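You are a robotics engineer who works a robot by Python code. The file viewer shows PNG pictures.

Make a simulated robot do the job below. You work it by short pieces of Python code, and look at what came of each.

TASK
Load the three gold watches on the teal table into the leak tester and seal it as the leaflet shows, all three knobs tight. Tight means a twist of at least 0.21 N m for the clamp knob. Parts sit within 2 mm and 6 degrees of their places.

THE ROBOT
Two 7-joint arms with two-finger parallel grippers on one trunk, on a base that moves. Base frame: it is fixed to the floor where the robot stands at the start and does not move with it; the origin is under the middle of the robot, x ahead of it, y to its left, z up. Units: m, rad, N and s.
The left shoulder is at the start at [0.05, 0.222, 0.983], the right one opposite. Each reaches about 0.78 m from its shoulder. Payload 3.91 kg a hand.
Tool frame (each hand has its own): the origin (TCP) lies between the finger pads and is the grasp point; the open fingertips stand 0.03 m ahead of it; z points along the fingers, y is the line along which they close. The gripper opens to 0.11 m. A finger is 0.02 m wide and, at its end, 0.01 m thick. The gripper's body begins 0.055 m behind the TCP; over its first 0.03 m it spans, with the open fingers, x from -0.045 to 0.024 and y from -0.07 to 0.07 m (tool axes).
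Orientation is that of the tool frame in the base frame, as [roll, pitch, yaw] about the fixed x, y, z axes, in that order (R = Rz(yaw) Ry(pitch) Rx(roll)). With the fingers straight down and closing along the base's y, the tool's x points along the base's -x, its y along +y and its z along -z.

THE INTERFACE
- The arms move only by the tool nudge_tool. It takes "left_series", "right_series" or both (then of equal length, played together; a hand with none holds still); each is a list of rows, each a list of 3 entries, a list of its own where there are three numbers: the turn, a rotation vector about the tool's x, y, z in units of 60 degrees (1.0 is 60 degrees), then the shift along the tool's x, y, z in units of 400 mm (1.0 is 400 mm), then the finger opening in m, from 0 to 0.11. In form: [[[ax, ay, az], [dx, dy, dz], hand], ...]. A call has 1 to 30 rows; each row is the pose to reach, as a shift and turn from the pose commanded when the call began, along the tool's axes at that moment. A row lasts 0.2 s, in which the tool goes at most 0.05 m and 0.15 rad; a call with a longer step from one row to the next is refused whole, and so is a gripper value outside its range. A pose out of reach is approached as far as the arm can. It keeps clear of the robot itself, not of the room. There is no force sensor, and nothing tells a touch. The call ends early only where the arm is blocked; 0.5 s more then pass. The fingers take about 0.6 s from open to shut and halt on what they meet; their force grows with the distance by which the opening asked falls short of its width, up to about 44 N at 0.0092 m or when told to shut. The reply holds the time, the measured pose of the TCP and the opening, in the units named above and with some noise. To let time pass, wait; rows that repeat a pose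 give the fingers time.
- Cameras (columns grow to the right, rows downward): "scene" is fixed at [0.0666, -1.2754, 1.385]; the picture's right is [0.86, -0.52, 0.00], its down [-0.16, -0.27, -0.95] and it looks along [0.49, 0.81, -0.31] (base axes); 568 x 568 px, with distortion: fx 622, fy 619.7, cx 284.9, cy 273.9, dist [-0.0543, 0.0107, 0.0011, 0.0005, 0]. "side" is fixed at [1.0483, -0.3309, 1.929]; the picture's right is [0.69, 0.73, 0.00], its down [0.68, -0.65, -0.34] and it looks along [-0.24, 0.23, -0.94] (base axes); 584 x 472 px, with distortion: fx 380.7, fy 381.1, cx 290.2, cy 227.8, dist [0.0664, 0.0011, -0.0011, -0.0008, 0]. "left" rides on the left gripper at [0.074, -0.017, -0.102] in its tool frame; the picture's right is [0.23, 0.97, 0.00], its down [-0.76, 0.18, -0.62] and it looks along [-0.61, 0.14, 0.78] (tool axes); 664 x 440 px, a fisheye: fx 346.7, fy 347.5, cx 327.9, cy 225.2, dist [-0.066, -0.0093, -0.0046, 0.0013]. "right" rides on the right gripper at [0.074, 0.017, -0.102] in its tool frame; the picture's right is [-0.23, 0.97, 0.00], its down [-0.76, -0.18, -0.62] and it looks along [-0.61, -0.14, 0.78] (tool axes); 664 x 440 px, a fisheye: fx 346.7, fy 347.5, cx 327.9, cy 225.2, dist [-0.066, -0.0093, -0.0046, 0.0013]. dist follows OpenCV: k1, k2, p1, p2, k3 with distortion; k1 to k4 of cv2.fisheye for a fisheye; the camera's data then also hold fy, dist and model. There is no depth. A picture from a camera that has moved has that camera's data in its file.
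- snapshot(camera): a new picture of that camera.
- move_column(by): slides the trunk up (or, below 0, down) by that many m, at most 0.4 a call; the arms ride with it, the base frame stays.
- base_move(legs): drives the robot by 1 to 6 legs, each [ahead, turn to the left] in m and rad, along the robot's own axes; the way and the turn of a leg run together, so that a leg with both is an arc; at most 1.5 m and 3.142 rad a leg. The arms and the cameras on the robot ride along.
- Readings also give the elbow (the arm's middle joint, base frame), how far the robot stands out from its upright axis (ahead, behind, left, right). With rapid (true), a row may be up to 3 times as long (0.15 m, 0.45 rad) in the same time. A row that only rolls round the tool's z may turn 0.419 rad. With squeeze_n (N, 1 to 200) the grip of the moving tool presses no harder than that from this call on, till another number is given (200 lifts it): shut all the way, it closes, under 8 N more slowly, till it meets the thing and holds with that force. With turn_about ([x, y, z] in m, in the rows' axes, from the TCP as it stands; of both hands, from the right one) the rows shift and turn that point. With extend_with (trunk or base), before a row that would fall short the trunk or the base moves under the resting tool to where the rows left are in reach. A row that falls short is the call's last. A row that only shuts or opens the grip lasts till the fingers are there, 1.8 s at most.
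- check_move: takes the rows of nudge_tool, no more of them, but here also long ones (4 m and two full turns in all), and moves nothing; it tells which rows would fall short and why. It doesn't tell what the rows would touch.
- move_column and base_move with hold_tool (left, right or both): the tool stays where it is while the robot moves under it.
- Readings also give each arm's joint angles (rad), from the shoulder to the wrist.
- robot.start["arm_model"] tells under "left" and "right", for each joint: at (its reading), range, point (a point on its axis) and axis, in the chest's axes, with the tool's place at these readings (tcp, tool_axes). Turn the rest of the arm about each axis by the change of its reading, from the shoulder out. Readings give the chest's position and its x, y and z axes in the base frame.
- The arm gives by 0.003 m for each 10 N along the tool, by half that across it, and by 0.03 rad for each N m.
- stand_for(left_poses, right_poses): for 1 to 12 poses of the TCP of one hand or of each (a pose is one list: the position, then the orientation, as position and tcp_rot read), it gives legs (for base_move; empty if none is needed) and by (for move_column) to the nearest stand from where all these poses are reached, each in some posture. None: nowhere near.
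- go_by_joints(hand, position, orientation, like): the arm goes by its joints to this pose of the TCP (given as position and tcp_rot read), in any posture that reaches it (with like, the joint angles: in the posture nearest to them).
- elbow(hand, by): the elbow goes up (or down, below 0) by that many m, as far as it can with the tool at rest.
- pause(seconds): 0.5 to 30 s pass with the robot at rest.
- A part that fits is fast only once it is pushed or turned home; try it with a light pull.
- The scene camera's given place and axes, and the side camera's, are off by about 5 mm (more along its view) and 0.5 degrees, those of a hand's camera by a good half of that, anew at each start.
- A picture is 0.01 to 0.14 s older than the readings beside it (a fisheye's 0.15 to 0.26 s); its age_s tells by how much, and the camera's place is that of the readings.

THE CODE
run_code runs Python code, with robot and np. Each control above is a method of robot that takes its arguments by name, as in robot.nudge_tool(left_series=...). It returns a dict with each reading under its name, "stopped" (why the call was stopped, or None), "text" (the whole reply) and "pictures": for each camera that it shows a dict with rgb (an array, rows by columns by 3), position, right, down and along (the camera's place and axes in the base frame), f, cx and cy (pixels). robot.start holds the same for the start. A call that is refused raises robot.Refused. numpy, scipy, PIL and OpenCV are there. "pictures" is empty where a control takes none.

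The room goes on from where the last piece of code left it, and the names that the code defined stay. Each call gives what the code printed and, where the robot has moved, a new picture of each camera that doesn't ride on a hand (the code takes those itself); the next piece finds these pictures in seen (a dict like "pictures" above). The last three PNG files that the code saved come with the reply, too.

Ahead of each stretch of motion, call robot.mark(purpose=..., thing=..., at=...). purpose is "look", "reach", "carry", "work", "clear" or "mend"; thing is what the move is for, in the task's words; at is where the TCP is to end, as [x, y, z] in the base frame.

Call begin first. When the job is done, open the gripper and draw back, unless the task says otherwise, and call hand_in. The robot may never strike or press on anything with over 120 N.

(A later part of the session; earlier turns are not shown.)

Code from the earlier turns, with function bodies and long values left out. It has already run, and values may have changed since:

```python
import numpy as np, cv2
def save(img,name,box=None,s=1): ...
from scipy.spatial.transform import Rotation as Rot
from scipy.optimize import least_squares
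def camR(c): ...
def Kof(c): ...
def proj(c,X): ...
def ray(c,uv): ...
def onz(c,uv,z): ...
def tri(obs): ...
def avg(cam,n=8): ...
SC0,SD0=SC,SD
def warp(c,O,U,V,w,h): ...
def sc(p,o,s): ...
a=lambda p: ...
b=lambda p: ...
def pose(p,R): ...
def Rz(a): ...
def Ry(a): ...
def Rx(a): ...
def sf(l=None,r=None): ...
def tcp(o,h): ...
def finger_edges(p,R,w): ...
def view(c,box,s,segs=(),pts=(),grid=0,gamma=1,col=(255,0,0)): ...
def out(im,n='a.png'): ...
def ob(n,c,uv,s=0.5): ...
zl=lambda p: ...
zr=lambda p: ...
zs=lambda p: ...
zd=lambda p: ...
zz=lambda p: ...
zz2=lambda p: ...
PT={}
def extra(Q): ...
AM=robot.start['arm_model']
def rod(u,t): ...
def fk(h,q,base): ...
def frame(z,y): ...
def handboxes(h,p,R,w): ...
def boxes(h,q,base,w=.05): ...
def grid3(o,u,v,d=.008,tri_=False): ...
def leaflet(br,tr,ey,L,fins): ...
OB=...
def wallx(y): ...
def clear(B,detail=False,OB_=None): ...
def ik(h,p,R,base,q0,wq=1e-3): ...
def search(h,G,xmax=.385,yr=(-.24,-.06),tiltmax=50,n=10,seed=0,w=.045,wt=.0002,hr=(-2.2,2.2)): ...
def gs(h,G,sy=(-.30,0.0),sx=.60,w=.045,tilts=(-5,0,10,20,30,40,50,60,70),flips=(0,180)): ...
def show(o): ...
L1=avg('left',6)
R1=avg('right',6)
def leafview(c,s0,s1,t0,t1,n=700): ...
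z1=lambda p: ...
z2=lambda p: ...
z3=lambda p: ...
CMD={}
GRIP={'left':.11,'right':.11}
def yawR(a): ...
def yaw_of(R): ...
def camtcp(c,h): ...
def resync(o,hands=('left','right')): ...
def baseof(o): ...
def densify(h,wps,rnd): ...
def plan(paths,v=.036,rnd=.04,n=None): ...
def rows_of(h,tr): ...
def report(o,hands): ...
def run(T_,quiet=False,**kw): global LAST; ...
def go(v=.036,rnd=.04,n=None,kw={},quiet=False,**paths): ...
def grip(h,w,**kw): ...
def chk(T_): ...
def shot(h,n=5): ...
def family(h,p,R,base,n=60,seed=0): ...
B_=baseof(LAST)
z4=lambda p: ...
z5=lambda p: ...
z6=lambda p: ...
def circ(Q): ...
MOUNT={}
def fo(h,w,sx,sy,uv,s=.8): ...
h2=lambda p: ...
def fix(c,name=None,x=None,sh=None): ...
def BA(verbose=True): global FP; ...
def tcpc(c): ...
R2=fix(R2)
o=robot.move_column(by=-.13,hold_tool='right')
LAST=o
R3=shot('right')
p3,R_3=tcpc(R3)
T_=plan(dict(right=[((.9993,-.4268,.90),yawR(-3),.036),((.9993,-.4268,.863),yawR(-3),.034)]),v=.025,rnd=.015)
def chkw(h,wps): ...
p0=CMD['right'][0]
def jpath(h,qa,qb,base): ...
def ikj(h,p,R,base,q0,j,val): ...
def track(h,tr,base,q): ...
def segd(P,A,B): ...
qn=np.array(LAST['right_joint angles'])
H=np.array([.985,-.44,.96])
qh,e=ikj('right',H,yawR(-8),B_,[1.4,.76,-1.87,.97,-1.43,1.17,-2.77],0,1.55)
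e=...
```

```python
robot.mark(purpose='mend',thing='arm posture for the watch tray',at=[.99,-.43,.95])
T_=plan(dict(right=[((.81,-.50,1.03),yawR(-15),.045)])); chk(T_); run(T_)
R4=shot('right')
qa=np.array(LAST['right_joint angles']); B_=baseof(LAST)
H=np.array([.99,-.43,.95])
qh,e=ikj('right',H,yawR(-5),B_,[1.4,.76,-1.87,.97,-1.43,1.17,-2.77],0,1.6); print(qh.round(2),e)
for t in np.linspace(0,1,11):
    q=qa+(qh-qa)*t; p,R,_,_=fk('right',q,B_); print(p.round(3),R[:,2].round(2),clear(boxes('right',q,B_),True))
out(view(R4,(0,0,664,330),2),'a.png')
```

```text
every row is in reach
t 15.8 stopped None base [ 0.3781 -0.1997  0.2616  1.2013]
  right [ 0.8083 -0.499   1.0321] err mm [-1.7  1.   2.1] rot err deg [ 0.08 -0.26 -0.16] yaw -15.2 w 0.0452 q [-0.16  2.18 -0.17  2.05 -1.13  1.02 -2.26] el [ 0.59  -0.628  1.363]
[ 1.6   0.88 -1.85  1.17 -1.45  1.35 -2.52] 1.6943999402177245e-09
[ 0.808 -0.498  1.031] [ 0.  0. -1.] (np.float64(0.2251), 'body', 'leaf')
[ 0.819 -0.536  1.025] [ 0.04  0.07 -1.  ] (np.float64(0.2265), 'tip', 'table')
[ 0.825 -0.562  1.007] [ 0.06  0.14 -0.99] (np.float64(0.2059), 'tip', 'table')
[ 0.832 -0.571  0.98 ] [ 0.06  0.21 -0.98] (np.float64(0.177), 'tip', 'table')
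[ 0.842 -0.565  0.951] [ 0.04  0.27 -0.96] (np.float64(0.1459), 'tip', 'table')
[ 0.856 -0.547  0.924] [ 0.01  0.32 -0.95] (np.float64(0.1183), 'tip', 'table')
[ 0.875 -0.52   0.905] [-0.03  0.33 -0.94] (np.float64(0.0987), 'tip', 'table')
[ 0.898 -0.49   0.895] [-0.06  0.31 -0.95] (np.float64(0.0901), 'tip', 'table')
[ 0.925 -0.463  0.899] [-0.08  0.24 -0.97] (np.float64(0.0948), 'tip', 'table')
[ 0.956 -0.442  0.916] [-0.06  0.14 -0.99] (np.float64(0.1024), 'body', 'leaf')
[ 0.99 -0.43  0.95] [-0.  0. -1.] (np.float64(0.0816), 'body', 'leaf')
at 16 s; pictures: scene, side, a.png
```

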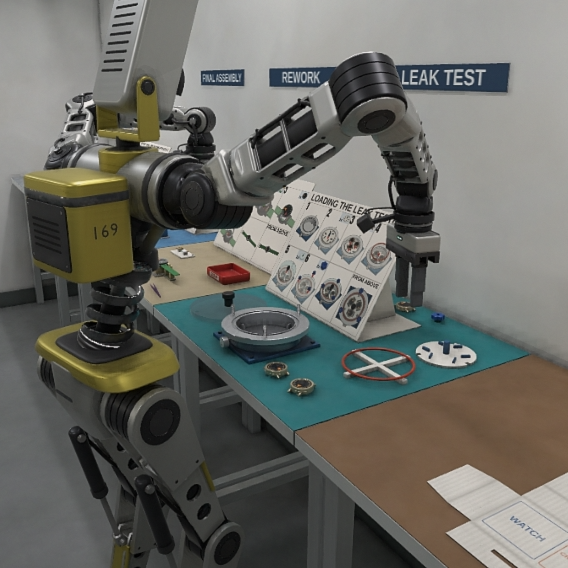

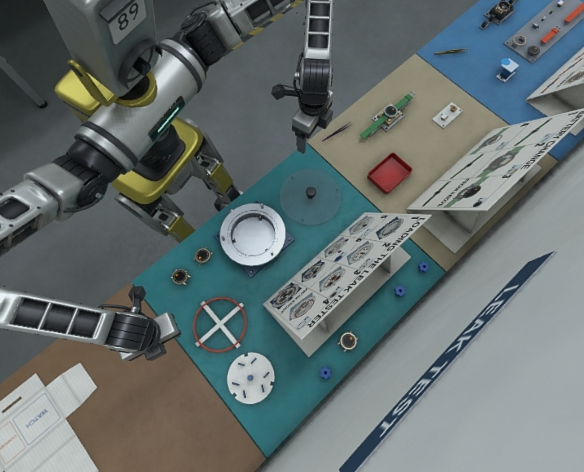

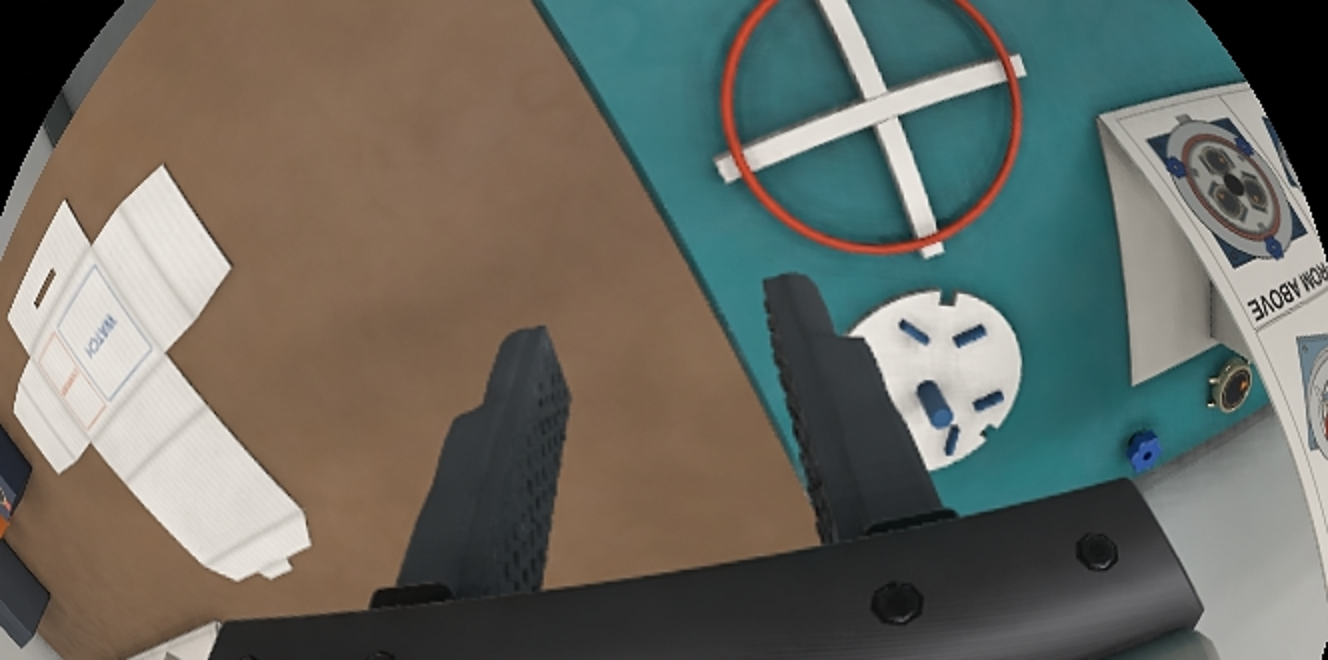

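```python
SC4=fix(dict(avg('scene',4),name='scene')); SD4=fix(dict(avg('side',4),name='side'))
pp,RR=tcpc(R4)
def boxsegs(B):
    S=[]
    for n,c,F,hs,rad,cyl in B:
        hs=np.array(hs,float)+(np.array([rad,rad,0]) if cyl else rad)
        V=[c+F@(hs*[i,j,k]) for i in(-1,1) for j in(-1,1) for k in(-1,1)]
        S+=[(V[i],V[i^m]) for i in range(8) for m in(1,2,4) if i<i^m]
    return S
sg=boxsegs(boxes('right',qa,B_,.045)[1:])
out(np.hstack([view(SC4,(330,40,470,320),4,sg,[R4['position']],gamma=.7),view(SC4,(330,40,470,320),4,gamma=.7)]),'b.png')
out(np.vstack([view(SD4,(0,270,200,370),6,sg,[R4['position']],gamma=.7),view(SD4,(0,270,200,370),6,gamma=.7)]),'c.png')
H=np.array([.99,-.43,.96])
qh,e=ikj('right',H,yawR(-5),B_,qh,0,1.6)
P_=jpath('right',qa,qh,B_); print(P_[:,2].min())
try:
    o=robot.go_by_joints(hand='right',position=list(map(float,H)),orientation=pose(H,yawR(-5))[3:],like=list(map(float,qh))); LAST=o
    CMD['right']=(H,yawR(-5)); report(o,['right']); print(o['text'])
    R5=shot('right'); print(tcpc(R5)[0],yaw_of(tcpc(R5)[1]))
    out(view(R5,(220,10,450,230),5,pts=[PT['tray post'],PT['barA'],PT['barC'],PT['barD']]),'a.png')
except robot.Refused as e: print('refused',e)
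```

```text
0.9036237543694613
t 19.5 stopped None base [ 0.3786 -0.199   0.2616  1.2   ]
  right [ 0.9903 -0.4299  0.9603] err mm [0.3 0.1 0.3] rot err deg [ 0.1   0.11 -0.02] yaw -5.0 w 0.0452 q [ 1.58  0.88 -1.77  1.17 -1.48  1.4  -2.51] el [ 0.735 -0.558  1.197]
t: 19.5
left_position: [0.6794, 0.091, 1.1002]
left_tcp_rot: [-3.141, 0.0, -2.881]
left_gripper_width: 0.0803
left_joint angles: [2.162, 0.922, -1.941, 2.082, -1.213, 1.504, -2.059]
left_elbow: [0.4713, 0.2896, 1.3025]
right_position: [0.9903, -0.4299, 0.9603]
right_tcp_rot: [3.14, -0.002, 3.054]
right_gripper_width: 0.0452
right_joint angles: [1.585, 0.883, -1.773, 1.171, -1.484, 1.398, -2.513]
right_elbow: [0.7352, -0.5584, 1.197]
trunk travel left (down, up): [-0.444, 0.038]
robot x, y, heading: [0.3803, -0.2021, 0.259]
stands out: [0.58, 0.293, 0.514, 0.503]
chest position: [0.3786, -0.199, 1.2]
chest axes: [[0.966, 0.2586, 0.0], [-0.2586, 0.966, 0.0], [0.0, -0.0001, 1.0]]
[ 0.99042742 -0.42944189  0.96073664] -5.054621887066492
at 20 s; pictures: scene, side, b.png, c.png, a.png
```

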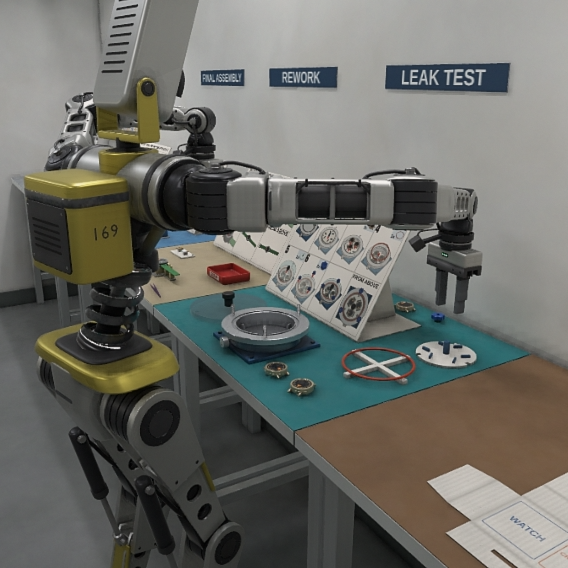

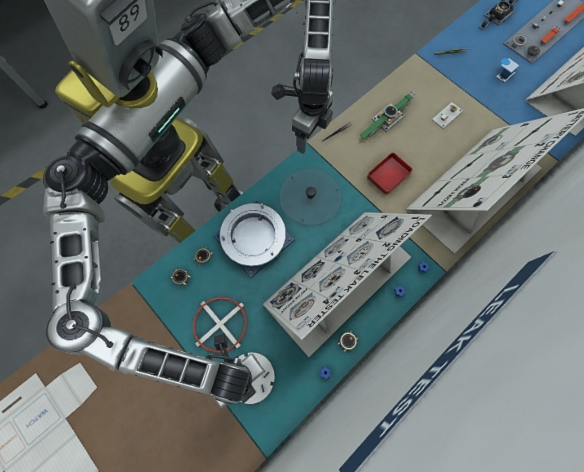

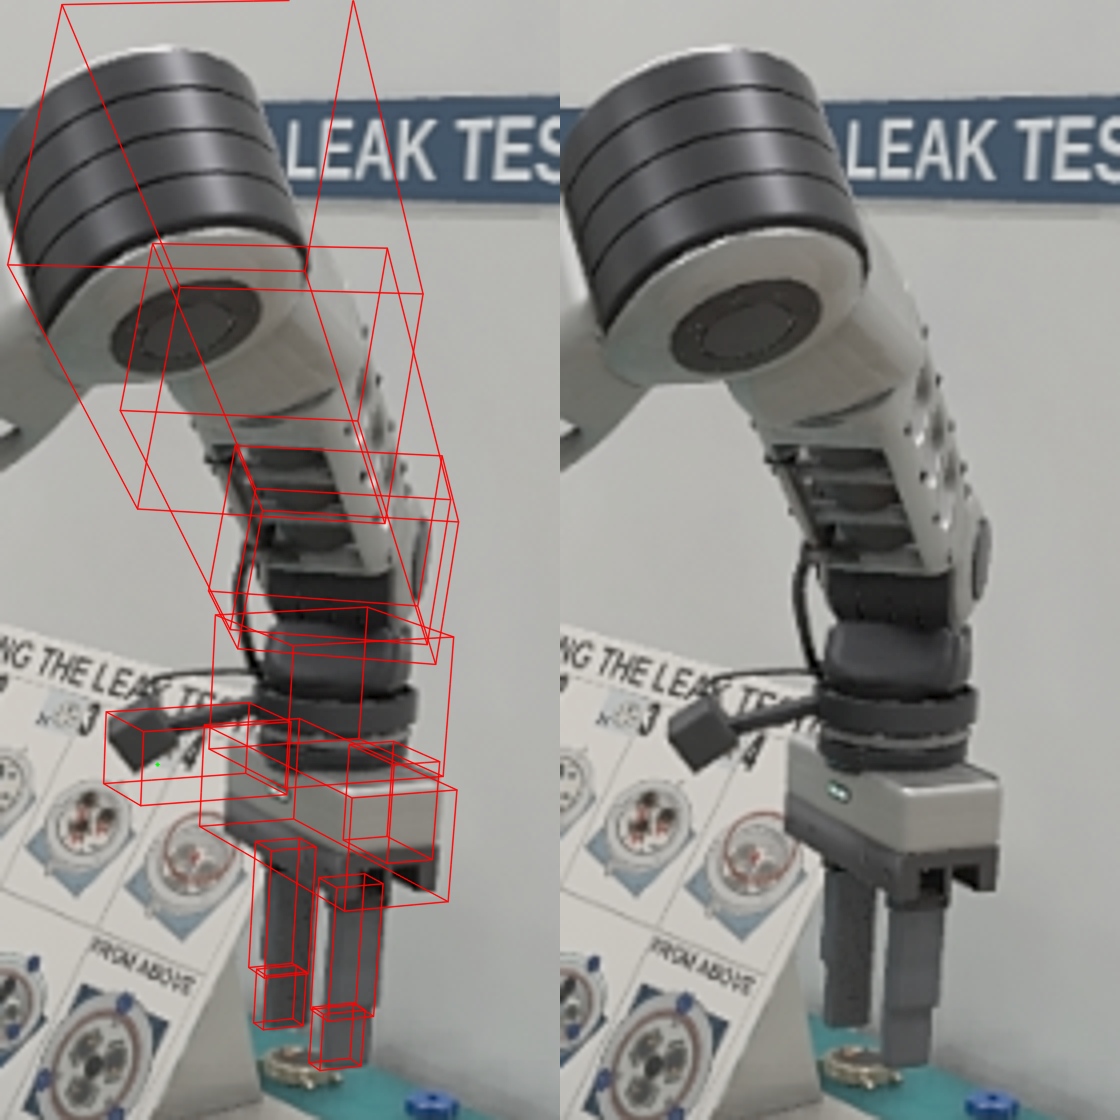

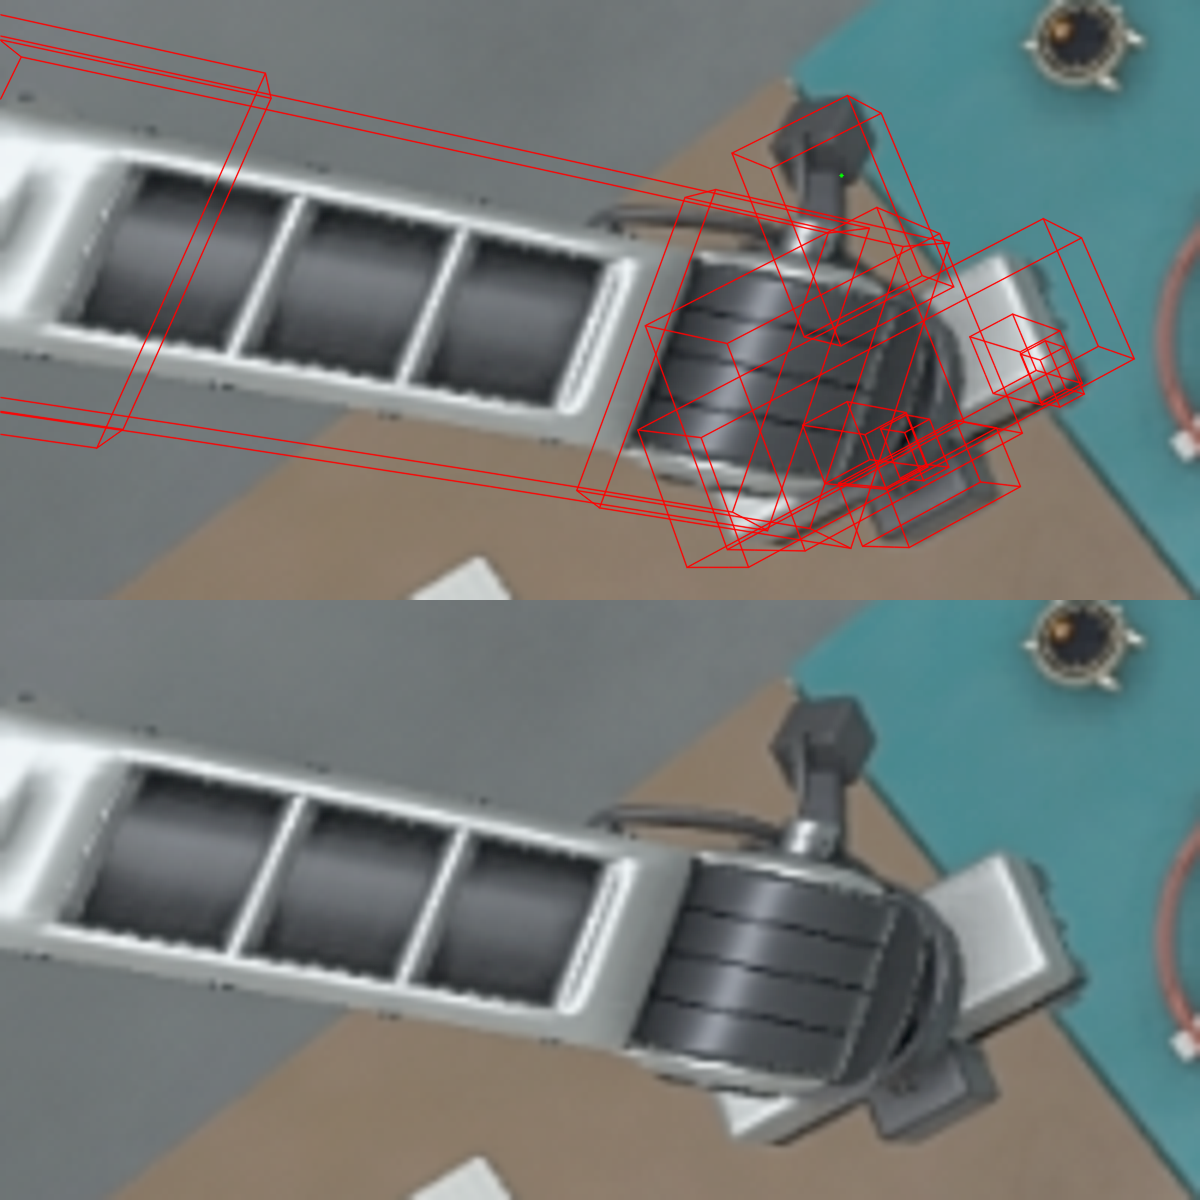

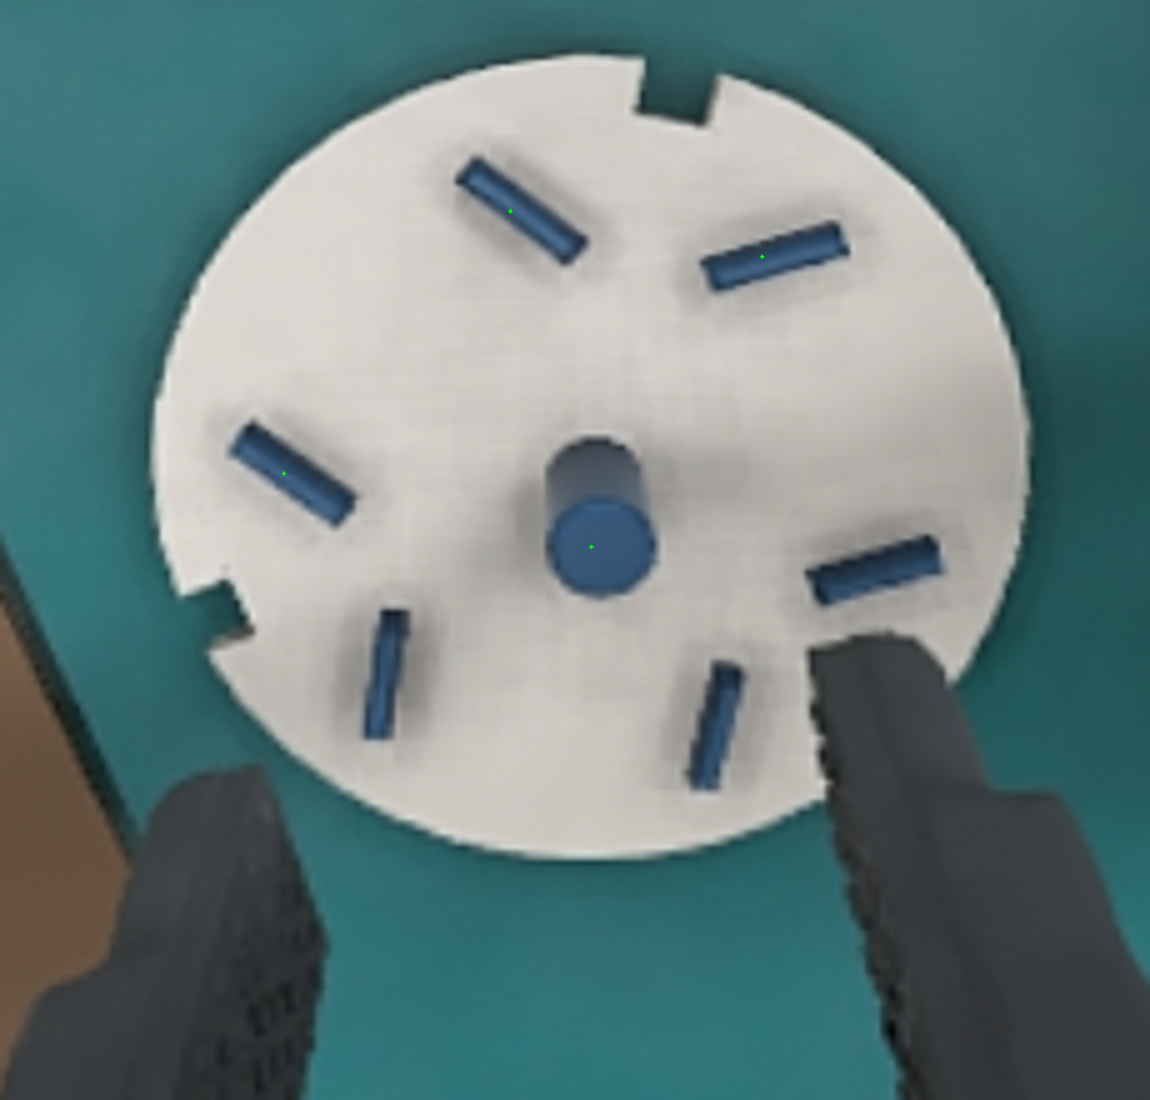

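```python
def blob(c,uv,r=18,kind='blue'):
    u,v=int(round(uv[0])),int(round(uv[1])); im=c['rgb'][max(v-r,0):v+r+1,max(u-r,0):u+r+1].astype(float)
    m=(im[...,0]<.55*np.percentile(im[...,0],80))
    n,lab,st,cen=cv2.connectedComponentsWithStats(m.astype(np.uint8))
    o_=np.array([max(u-r,0),max(v-r,0)]); i=1+np.argmin(np.linalg.norm(cen[1:]+o_-uv,axis=1)+1e3*(st[1:,4]<6)); return cen[i]+o_
z7=lambda p:sc(p,(220,10),5)
for n in ['barA','barB','barC','barD','barE','barF']:
    ob(n,R5,blob(R5,proj(R5,PT[n])[0]+[2,0]),.5)
for n in ['barA','barB','barC']: ob(n,R4,blob(R4,proj(R4,PT[n])[0],10),.5)
ob('tray post',R5,z7((602,547)),.4)
for n,p in {'cross':(876,108),'leaf BR':(1097,116),'foot1':(1133,386),'k1':(1147,455),'tray post':(939,418)}.items(): ob(n,R4,h2(p),.6)
BA()
for k in ['tray post','w3','k1','foot1','tFL','sF','sL','sR','lidk']: print(k,PT[k].round(4))
R5=fix(R5); X=onz(R5,z7((602,547)),PT['tray post'][2])[0]; pc,Rc=tcpc(R5); print(X,pc,pc-CMD['right'][0])
tgt=X[:2]-(pc-CMD['right'][0])[:2]; print(tgt)
T_=plan(dict(right=[((*tgt,.905),yawR(-5),.036),((*tgt,.863),yawR(-5),.034)]),v=.025,rnd=.015); chk(T_)
robot.mark(purpose='reach',thing='watch tray',at=[float(tgt[0]),float(tgt[1]),.863])
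run(T_)
R6=shot('right'); print(tcpc(R6)[0])
out(view(R6,(160,0,520,300),3.5,pts=[PT['tray post'],PT['barA'],PT['barC'],PT['barD']]),'a.png')
```

```text
big cross right [ 1.4 -0. ]
  fingers left [[-1.0, 0.5], [-1.4, -1.1], [0.7, 0.4], [-0.2, 2.2], [1.8, -0.2], [1.3, -0.2], [-2.5, -0.4], [-2.4, 0.2]]
  fingers right [[0.2, -0.1], [-0.7, -0.2], [-0.2, -0.0], [0.7, -0.4], [-0.2, -1.8], [0.1, 0.5], [0.1, 1.2]]
cost 70.26591640825686 458 FP [0.0097 0.001  0.03  ]
scene [0.64 0.59 0.  ] [2.4 3.7 5.2]
side [0.02 0.24 0.16] [-0.4 -0.5  0.6]
left [ 0.04 -0.05 -0.2 ] [-0.1  1.1  7.5]
right [-0.37 -0.08  0.13] [-1.3 -0.6  4.7]
  shot left [-0.02  0.    0.03] [ 0.2  0.2 -0.4]
  shot right [ 0.    0.01 -0.01] [ 0.2 -0.   0.1]
  shot left [-0.01  0.09 -0.16] [1.  0.1 0.1]
  shot right [-0.03  0.05 -0.01] [0.2 0.2 0.5]
  shot right [ 0.02 -0.04  0.01] [-0.5 -0.2 -0.1]
  shot left [ 0.06 -0.05  0.04] [-0.2 -0.4 -0.3]
  shot right [ 0.02 -0.05 -0.03] [-1.  -0.3  0.1]
  shot right [-0.07 -0.    0.08] [0.8 0.8 0.4]
tray post [ 0.9993 -0.4265  0.8502]
w3 [ 1.1147 -0.1702  0.8318]
k1 [ 1.1278 -0.2732  0.8354]
foot1 [ 1.0697 -0.2786  0.8222]
tFL [0.5785 0.1957 0.8168]
sF [ 0.7971 -0.1616  0.8904]
sL [ 0.669  -0.0834  0.8902]
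sR [ 0.6665 -0.2323  0.8904]
lidk [0.7309 0.0621 0.8625]
[ 0.99926335 -0.42650748  0.85018719] [ 0.98991096 -0.43040276  0.96044233] [-8.90427247e-05 -4.02757108e-04  4.42334618e-04]
[ 0.99935239 -0.42610473]
every row is in reach
t 21.3 stopped None base [ 0.3786 -0.199   0.2616  1.2001]
  right [ 1.0004 -0.4248  0.862 ] err mm [ 1.   1.3 -1. ] rot err deg [-0.02  0.12  0.1 ] yaw -4.9 w 0.0351 q [ 1.38  0.76 -1.77  0.95 -1.49  1.22 -2.6 ] el [ 0.749 -0.53   1.149]
[ 1.00196475 -0.42450164  0.86268343]
at 21 s; pictures: scene, side, a.png
```

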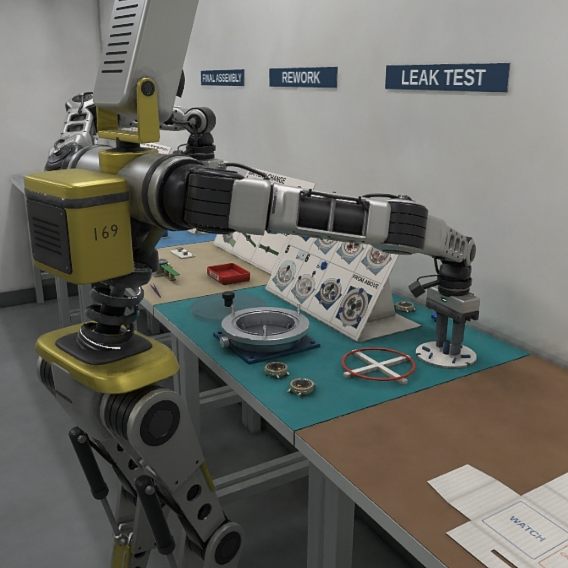

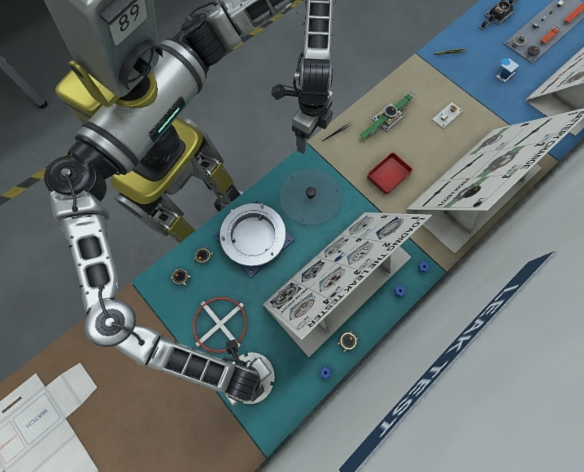

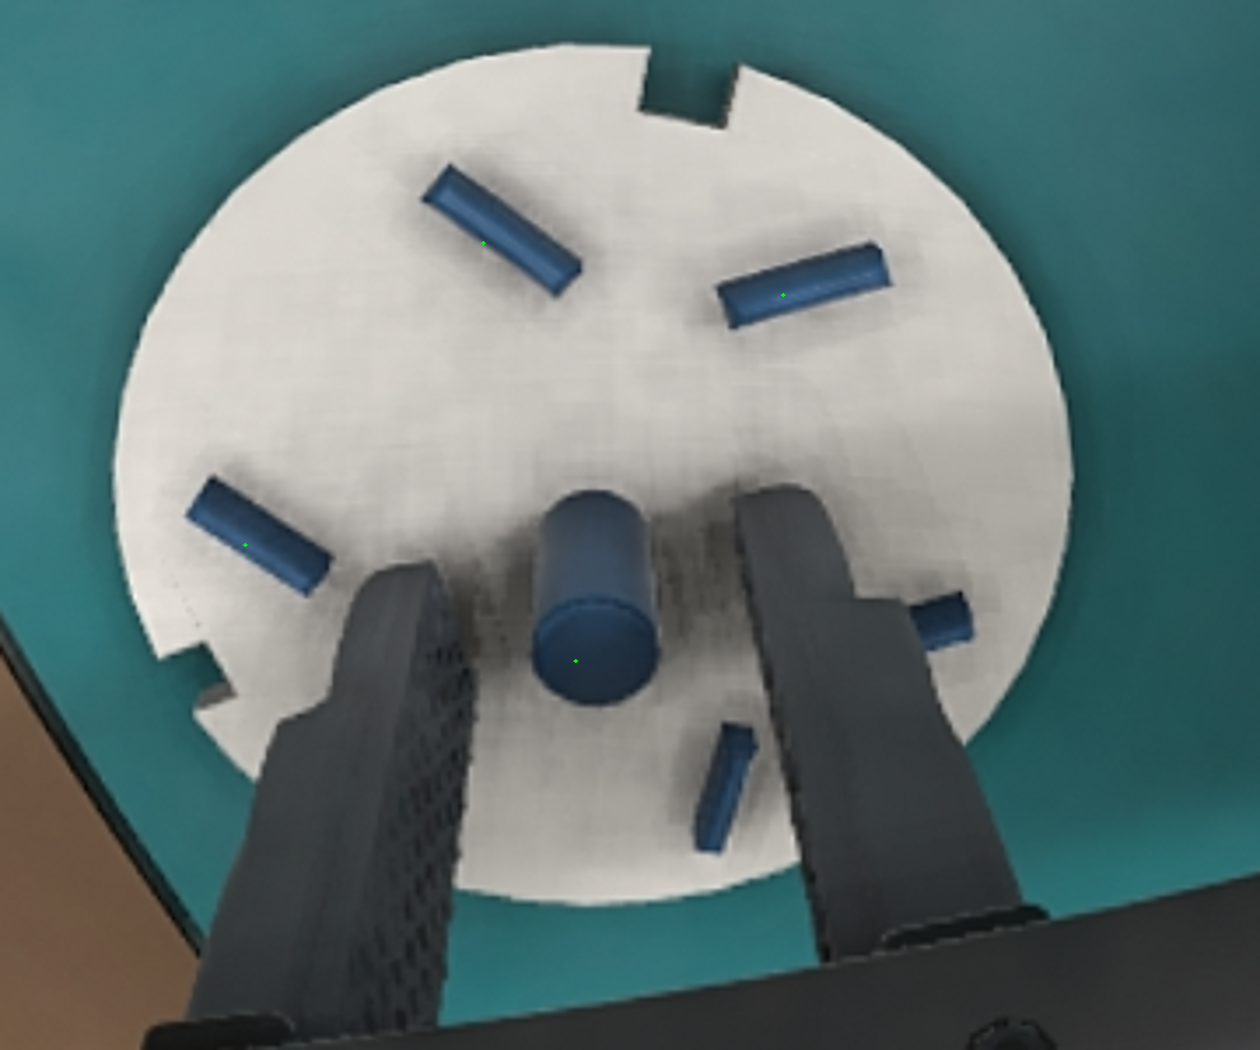

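```python
for i in range(3):
    s=robot.snapshot(camera='right'); c=s['pictures']['right']; print(s['text'],c['position'],c['age_s'],blob(c,(389.3,80.7),30),blob(R6,(389.3,80.7),30))
print(R6['raw']['position'])
R6=shot('right'); pc,Rc=tcpc(R6)
z8=lambda p:sc(p,(160,0),3.5)
X=onz(R6,z8((596,651)),.8502)[0]; print(X,pc,Rc.T@(X-pc))
print(fk('right',np.array(LAST['right_joint angles']),baseof(LAST))[0])
```

```text
taken [ 0.9299 -0.401   0.9654] 0.195 [388.97099237  80.8610687 ] [388.94954128  80.85626911]
taken [ 0.9299 -0.401   0.9654] 0.195 [388.97099237  80.8610687 ] [388.94954128  80.85626911]
taken [ 0.9299 -0.401   0.9654] 0.195 [388.94954128  80.85626911] [388.94954128  80.85626911]
[ 0.9299 -0.401   0.9654]
[ 0.99880375 -0.4240227   0.8502    ] [ 1.00196475 -0.42450164  0.86268343] [0.00315844 0.00018369 0.01249191]
[ 1.00188978 -0.42489249  0.86256577]
at 21 s; pictures: none, as the robot has not moved
```

```python
grip('right',0.0,squeeze_n=30)
R7=shot('right')
CH=np.array([.7109,-.1591])
p=CMD['right'][0]
Y=-5-32.9
tg=CH-(yawR(Y)@[.003,0,0])[:2]
T_=plan(dict(right=[(p+[-.005,0,.07],yawR(-6)),((.85,-.37,.965),yawR(-20)),((.75,-.25,.965),yawR(-33)),((*tg,.955),yawR(Y)),((*tg,.942),yawR(Y))]),v=.033,rnd=.03); chk(T_)
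for (q,e),(pp,RR,w) in list(zip(track('right',T_['right'],baseof(LAST),np.array(LAST['right_joint angles'])),T_['right']))[::2]:
    d=np.hypot(OB[:,0]-pp[0],OB[:,1]-pp[1])[np.abs(OB[:,2]-(pp[2]-.03))<.03].min()-.064
    print(pp.round(3),clear(boxes('right',q,baseof(LAST),.014),True),'tray-leaf %.3f'%d,q.round(2))
out(view(R7,(160,0,520,300),3.5),'a.png')
```

```text
t 22.5 stopped None base [ 0.3785 -0.199   0.2616  1.2001]
  right [ 1.0001 -0.4252  0.8622] err mm [ 0.7  0.9 -0.8] rot err deg [-0.02  0.12  0.1 ] yaw -4.9 w 0.013 q [ 1.38  0.76 -1.77  0.96 -1.49  1.22 -2.6 ] el [ 0.748 -0.529  1.151]
every row is in reach
[ 0.998 -0.426  0.876] (np.float64(0.0771), 'body', 'leaf') tray-leaf 0.084 [ 1.4   0.79 -1.77  1.01 -1.5   1.24 -2.57]
[ 0.99  -0.424  0.93 ] (np.float64(0.0748), 'body', 'leaf') tray-leaf 0.090 [ 1.52  0.87 -1.77  1.16 -1.51  1.34 -2.48]
[ 0.934 -0.403  0.946] (np.float64(0.0624), 'body', 'leaf') tray-leaf 0.062 [ 1.57  1.   -1.78  1.51 -1.56  1.36 -2.16]
[ 0.874 -0.379  0.96 ] (np.float64(0.0764), 'body', 'leaf') tray-leaf 0.051 [ 1.6   1.08 -1.78  1.81 -1.6   1.39 -1.85]
[ 0.825 -0.341  0.965] (np.float64(0.1039), 'body', 'leaf') tray-leaf 0.059 [ 1.61  1.06 -1.78  2.   -1.62  1.41 -1.53]
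[ 0.784 -0.291  0.965] (np.float64(0.126), 'tip', 'leaf') tray-leaf 0.083 [ 1.6   0.93 -1.77  2.12 -1.65  1.41 -1.19]
[ 0.746 -0.239  0.964] (np.float64(0.1584), 'tip', 'leaf') tray-leaf 0.121 [ 1.58  0.75 -1.76  2.16 -1.66  1.42 -0.88]
[ 0.721 -0.179  0.957] (np.float64(0.1609), 'tip', 'table') tray-leaf 0.143 [ 1.55  0.52 -1.74  2.09 -1.68  1.42 -0.66]
[ 0.713 -0.161  0.942] (np.float64(0.146), 'tip', 'table') tray-leaf 0.143 [ 1.52  0.45 -1.76  2.05 -1.71  1.4  -0.6 ]
at 23 s; pictures: scene, side, a.png
```

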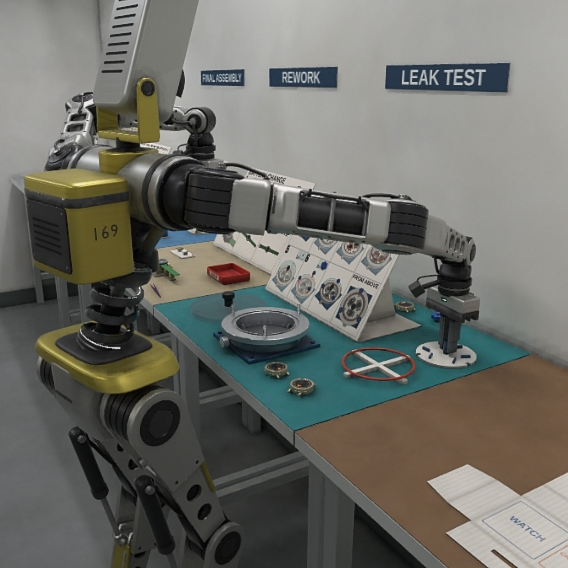

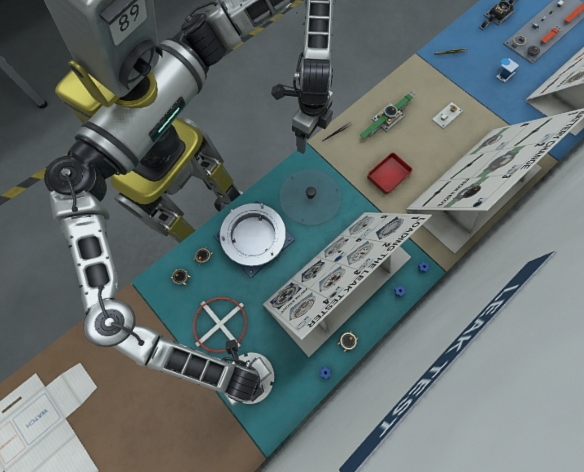

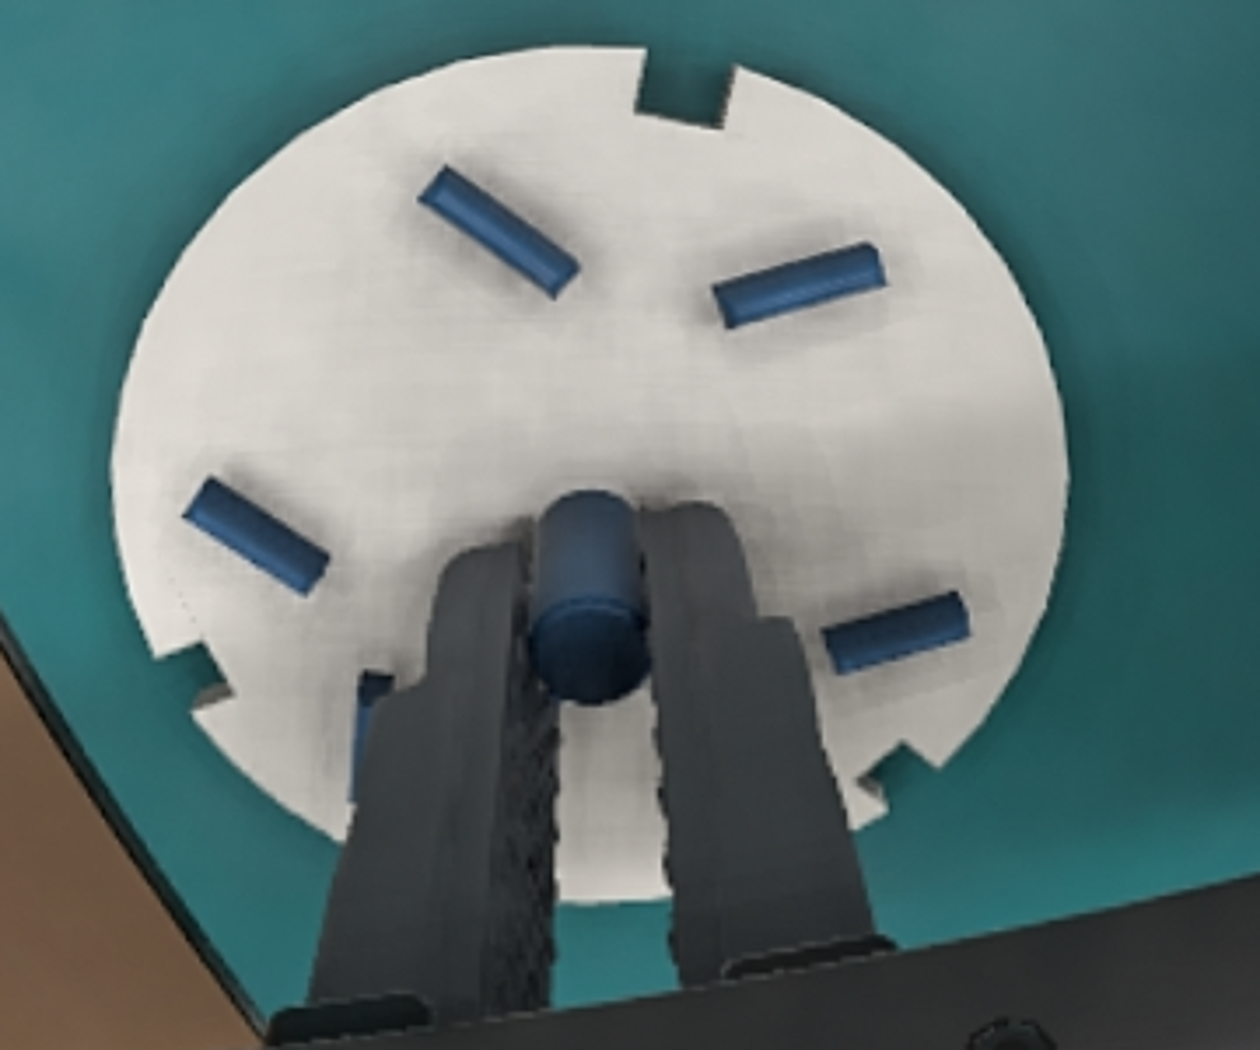

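```python
robot.mark(purpose='carry',thing='watch tray',at=[float(tg[0]),float(tg[1]),.872])
go(right=[(p+[-.005,0,.07],yawR(-6)),((.85,-.375,.965),yawR(-20)),((.75,-.25,.97),yawR(-33)),((*tg,.965),yawR(Y)),((*tg,.925),yawR(Y))],v=.033,rnd=.025)
R8=shot('right'); L8=shot('left')
out(view(R8,(100,0,580,300),3,pts=[PT['sF'],PT['sL'],PT['sR'],PT['sFb'],PT['sLb'],PT['sRb']],grid=20),'a.png')
out(view(L8,(0,0,300,200),4),'b.png')
```

```text
t 26.6 stopped None base [ 0.3787 -0.1989  0.2616  1.2001]
  right [ 0.7139 -0.1599  0.9262] err mm [0.6 1.  1.2] rot err deg [ 0.   -0.15  0.28] yaw -37.6 w 0.013 q [ 1.52  0.43 -1.81  2.03 -1.74  1.36 -0.61] el [ 0.78  -0.432  1.18 ]
at 27 s; pictures: scene, side, a.png, b.png
```

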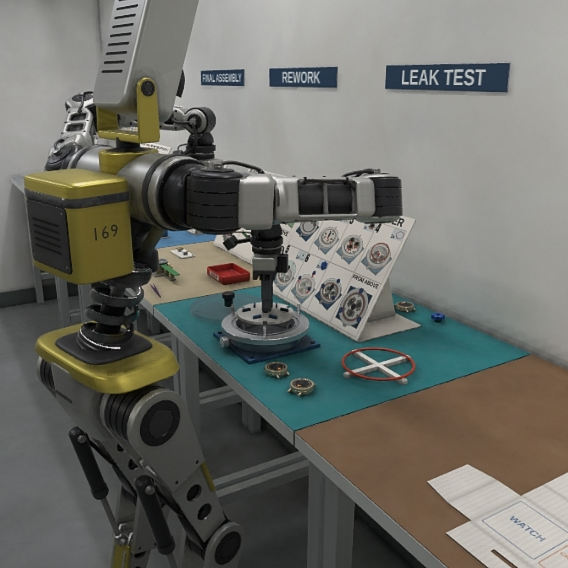

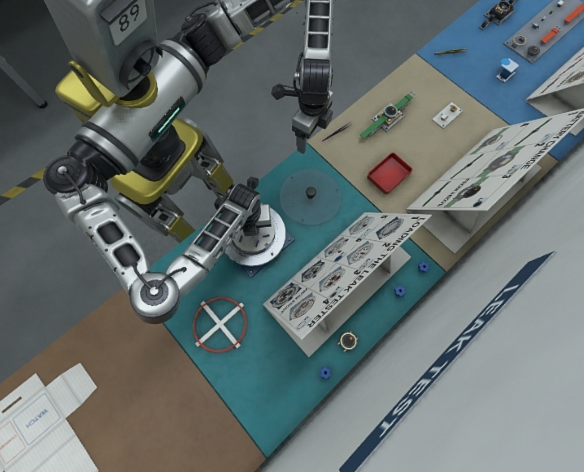

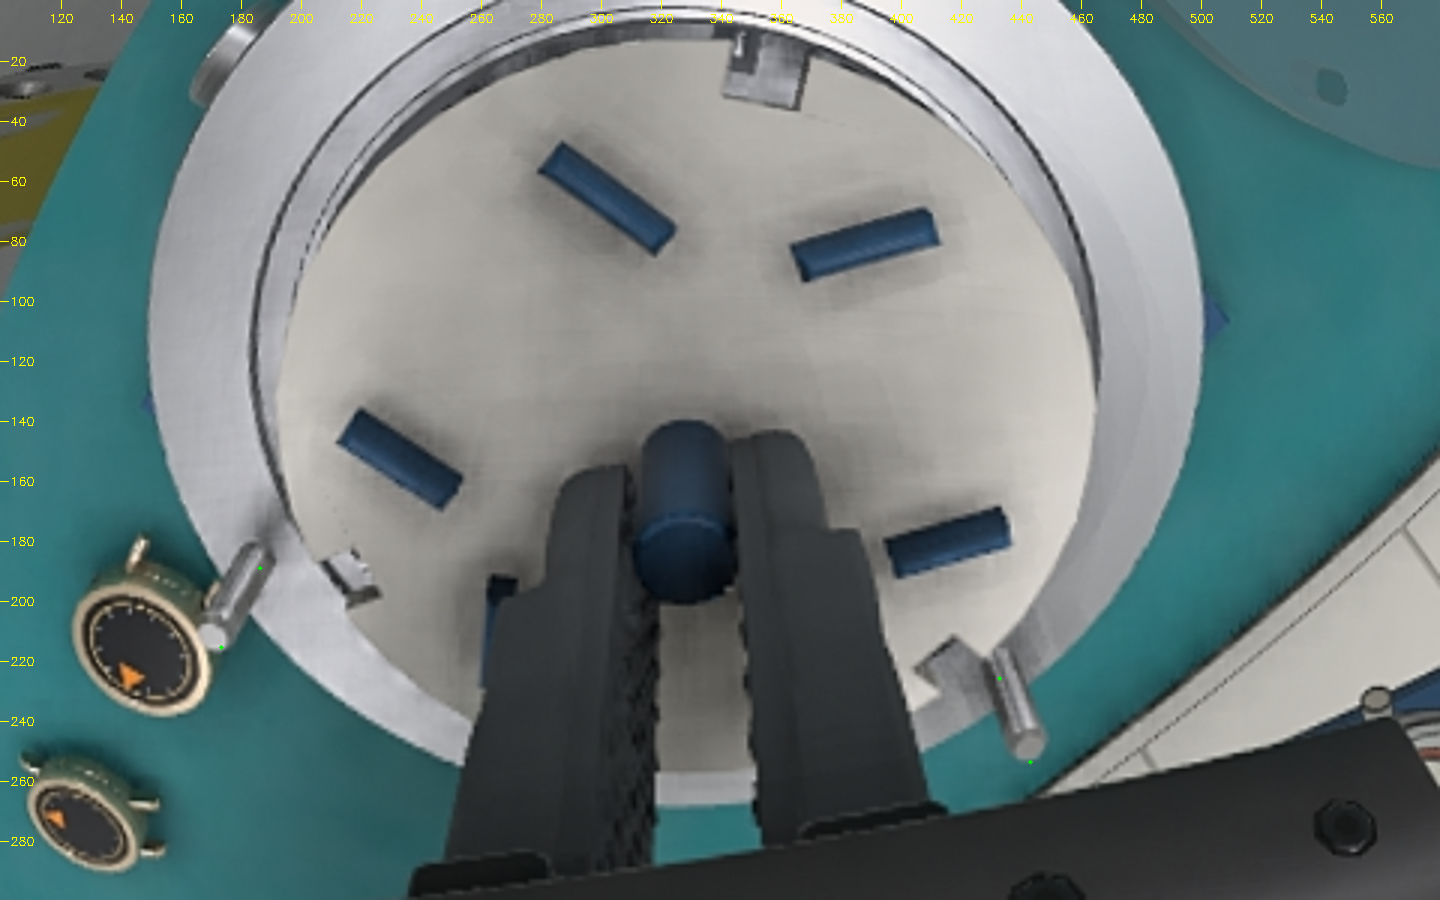

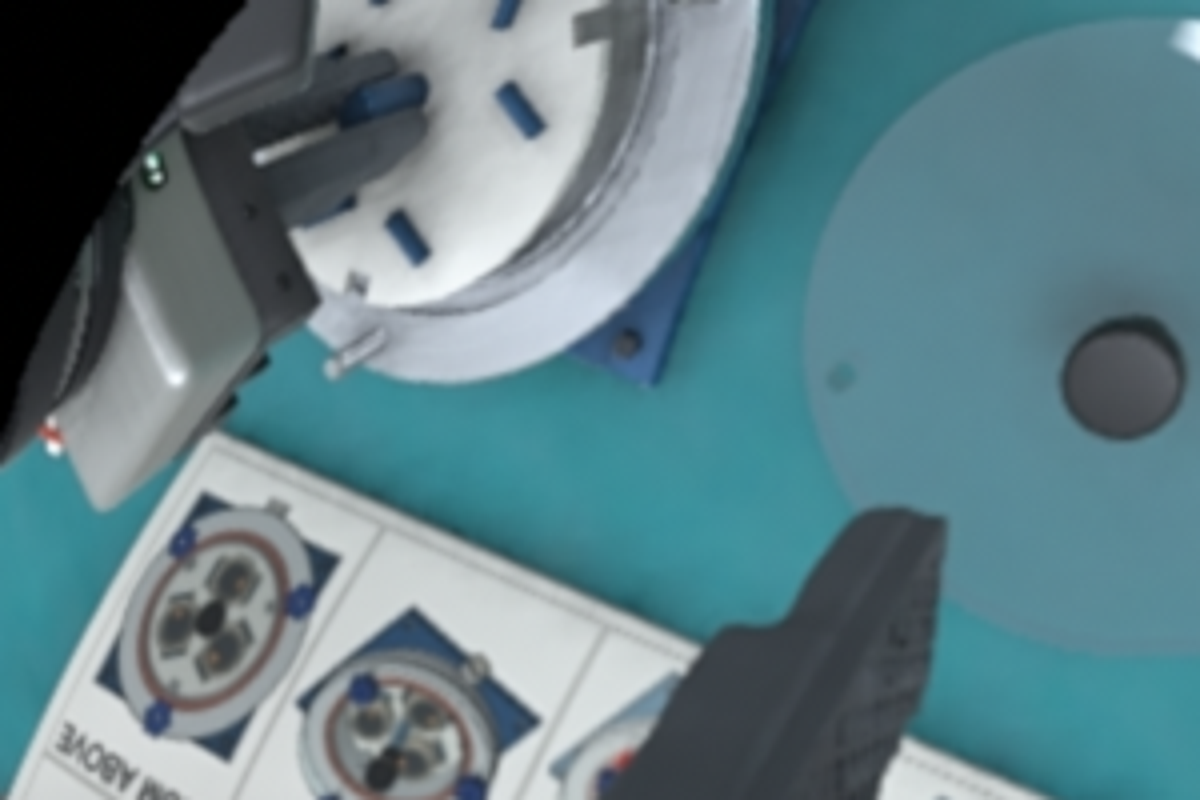

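```python
from scipy.ndimage import map_coordinates, gaussian_filter
def cpts(C,r,ang,Rm=np.eye(3)):
    a_=np.radians(ang); return np.array(C)+np.stack([r*np.cos(a_),r*np.sin(a_),0*a_],1)@Rm.T
def edges(c,C,r,ang,wch,sgn,rng=6,Rm=np.eye(3),thr=4,sig=.6):
    im=gaussian_filter(c['rgb'].astype(float)@np.array(wch,float),sig)
    ang=np.array(ang,float); p=proj(c,cpts(C,r,ang,Rm)); t=proj(c,cpts(C,r,ang+.5,Rm))-p; t/=np.linalg.norm(t,axis=1)[:,None]
    n=np.stack([t[:,1],-t[:,0]],1); n*=np.sign(((proj(c,cpts(C,r+.001,ang,Rm))-p)*n).sum(1))[:,None]
    s=np.arange(-rng,rng+.01,.25); O=[]
    for pi,ni,ti in zip(p,n,t):
        q=pi+s[:,None]*ni
        if q.min()<1 or q[:,0].max()>im.shape[1]-2 or q[:,1].max()>im.shape[0]-2: continue
        v=np.mean([map_coordinates(im,[(q+k*ti)[:,1],(q+k*ti)[:,0]],order=1,mode='nearest') for k in(-1,0,1)],0)
        g=np.gradient(gaussian_filter(v,2))*4*sgn if sgn in(1,-1) else -gaussian_filter(v,1)+v.max()
        i=g.argmax()
        if g[i]>thr and 0<i<len(s)-1:
            d=(g[i-1]-g[i+1])/(2*(g[i-1]-2*g[i]+g[i+1])-1e-9); O.append(pi+(s[i]+d*.25)*ni)
    return np.array(O)
def cfit(c,E,z,r=None):
    Q=onz(c,E,z)
    f=lambda x:(np.hypot(Q[:,0]-x[0],Q[:,1]-x[1])-(x[2] if r is None else r))*1000
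    x0=circ(Q)[0]; s=least_squares(f,x0 if r is None else x0[:2],loss='cauchy',f_scale=.3); return s.x,np.median(np.abs(s.fun)).round(2),len(E)
def cfitz(c,E,r,z0):
    def f(x):
        Q=onz(c,E,x[2]); return (np.hypot(Q[:,0]-x[0],Q[:,1]-x[1])-r)*1000
    x0=circ(onz(c,E,z0))[0]; s=least_squares(f,[x0[0],x0[1],z0],loss='cauchy',f_scale=.3); return s.x,np.median(np.abs(s.fun)).round(2),len(E)
def drawp(im,box,s,E,col=(255,0,0)):
    for e in E: cv2.circle(im,tuple(int(round(v*16)) for v in((e-np.array(box[:2])+.5)*s-.5)),20,col,-1,cv2.LINE_AA,4)
    return im
ZF=.866
for nm,c in [('R1',R1),('L1',L1),('SD0',SD0),('R8',R8)]:
    c=fix(c); E=edges(c,(*CH,ZF),.099,np.arange(0,360,3),(1,0,0),-1,rng=8 if nm=='R8' else 3,thr=12); print(nm,cfit(c,E,ZF))
EF=E
pc,Rc=tcpc(R8); print('tcp',pc,pc-CMD['right'][0])
zt_=pc[2]-(.8626-.8225)
ET=edges(R8,(pc[0]-.002,pc[1]+.002,zt_),.0634,np.arange(0,360,3),(1,0,-1),-1,rng=6,thr=1.5); print('tray',cfit(R8,ET,zt_),zt_)
E7=edges(R7,(.9988,-.424,.8225),.0634,np.arange(0,360,3),(1,0,0),-1,rng=6,thr=10); x7=cfit(R7,E7,.8225); p7,R_7=tcpc(R7); print('tray at pick',x7,R_7.T@(np.r_[x7[0][:2],.8225]-p7), 'pred now',pc+Rc@R_7.T@(np.r_[x7[0][:2],.8225]-p7))
z9=lambda p:sc(p,(100,0),3)
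print('studs',onz(R8,[z9((214,637)),z9((1030,744))],.8903))
N=onz(R8,[z9(p) for p in [(723,95),(800,111),(357,551),(381,592),(955,636),(915,666)]],zt_); print(N)
im=view(R8,(100,0,580,300),3); drawp(im,(100,0),3,EF); drawp(im,(100,0),3,ET,(0,255,0)); out(im)
```

```text
R1 (array([ 0.71066724, -0.16069456,  0.09609917]), np.float64(0.14), 119)
L1 (array([ 0.71070091, -0.15932159,  0.09671297]), np.float64(0.03), 60)
SD0 (array([ 0.71105136, -0.15953908,  0.09656019]), np.float64(0.15), 120)
R8 (array([ 0.7084675 , -0.15760107,  0.0950083 ]), np.float64(0.1), 74)
tcp [ 0.71327831 -0.15867673  0.92574096] [1.10530811e-05 2.26612367e-03 7.40958501e-04]
tray (array([ 0.71071186, -0.15737629,  0.06395466]), np.float64(0.08), 92) 0.8856409585005949
tray at pick (array([ 0.99900397, -0.42525194,  0.06411134]), np.float64(0.07), 93) [ 0.00258645 -0.00058364  0.04041489] pred now [ 0.71087148 -0.15752004  0.88532731]
studs [[ 0.66449865 -0.23124431  0.8903    ]
 [ 0.79350679 -0.15879134  0.8903    ]]
[[ 0.67931111 -0.1109019   0.88564096]
 [ 0.68840642 -0.1060564   0.88564096]
 [ 0.67845818 -0.20247456  0.88564096]
 [ 0.68579696 -0.20705369  0.88564096]
 [ 0.7667961  -0.15334596  0.88564096]
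 [ 0.76606809 -0.16234345  0.88564096]]
at 27 s; pictures: a.png
```

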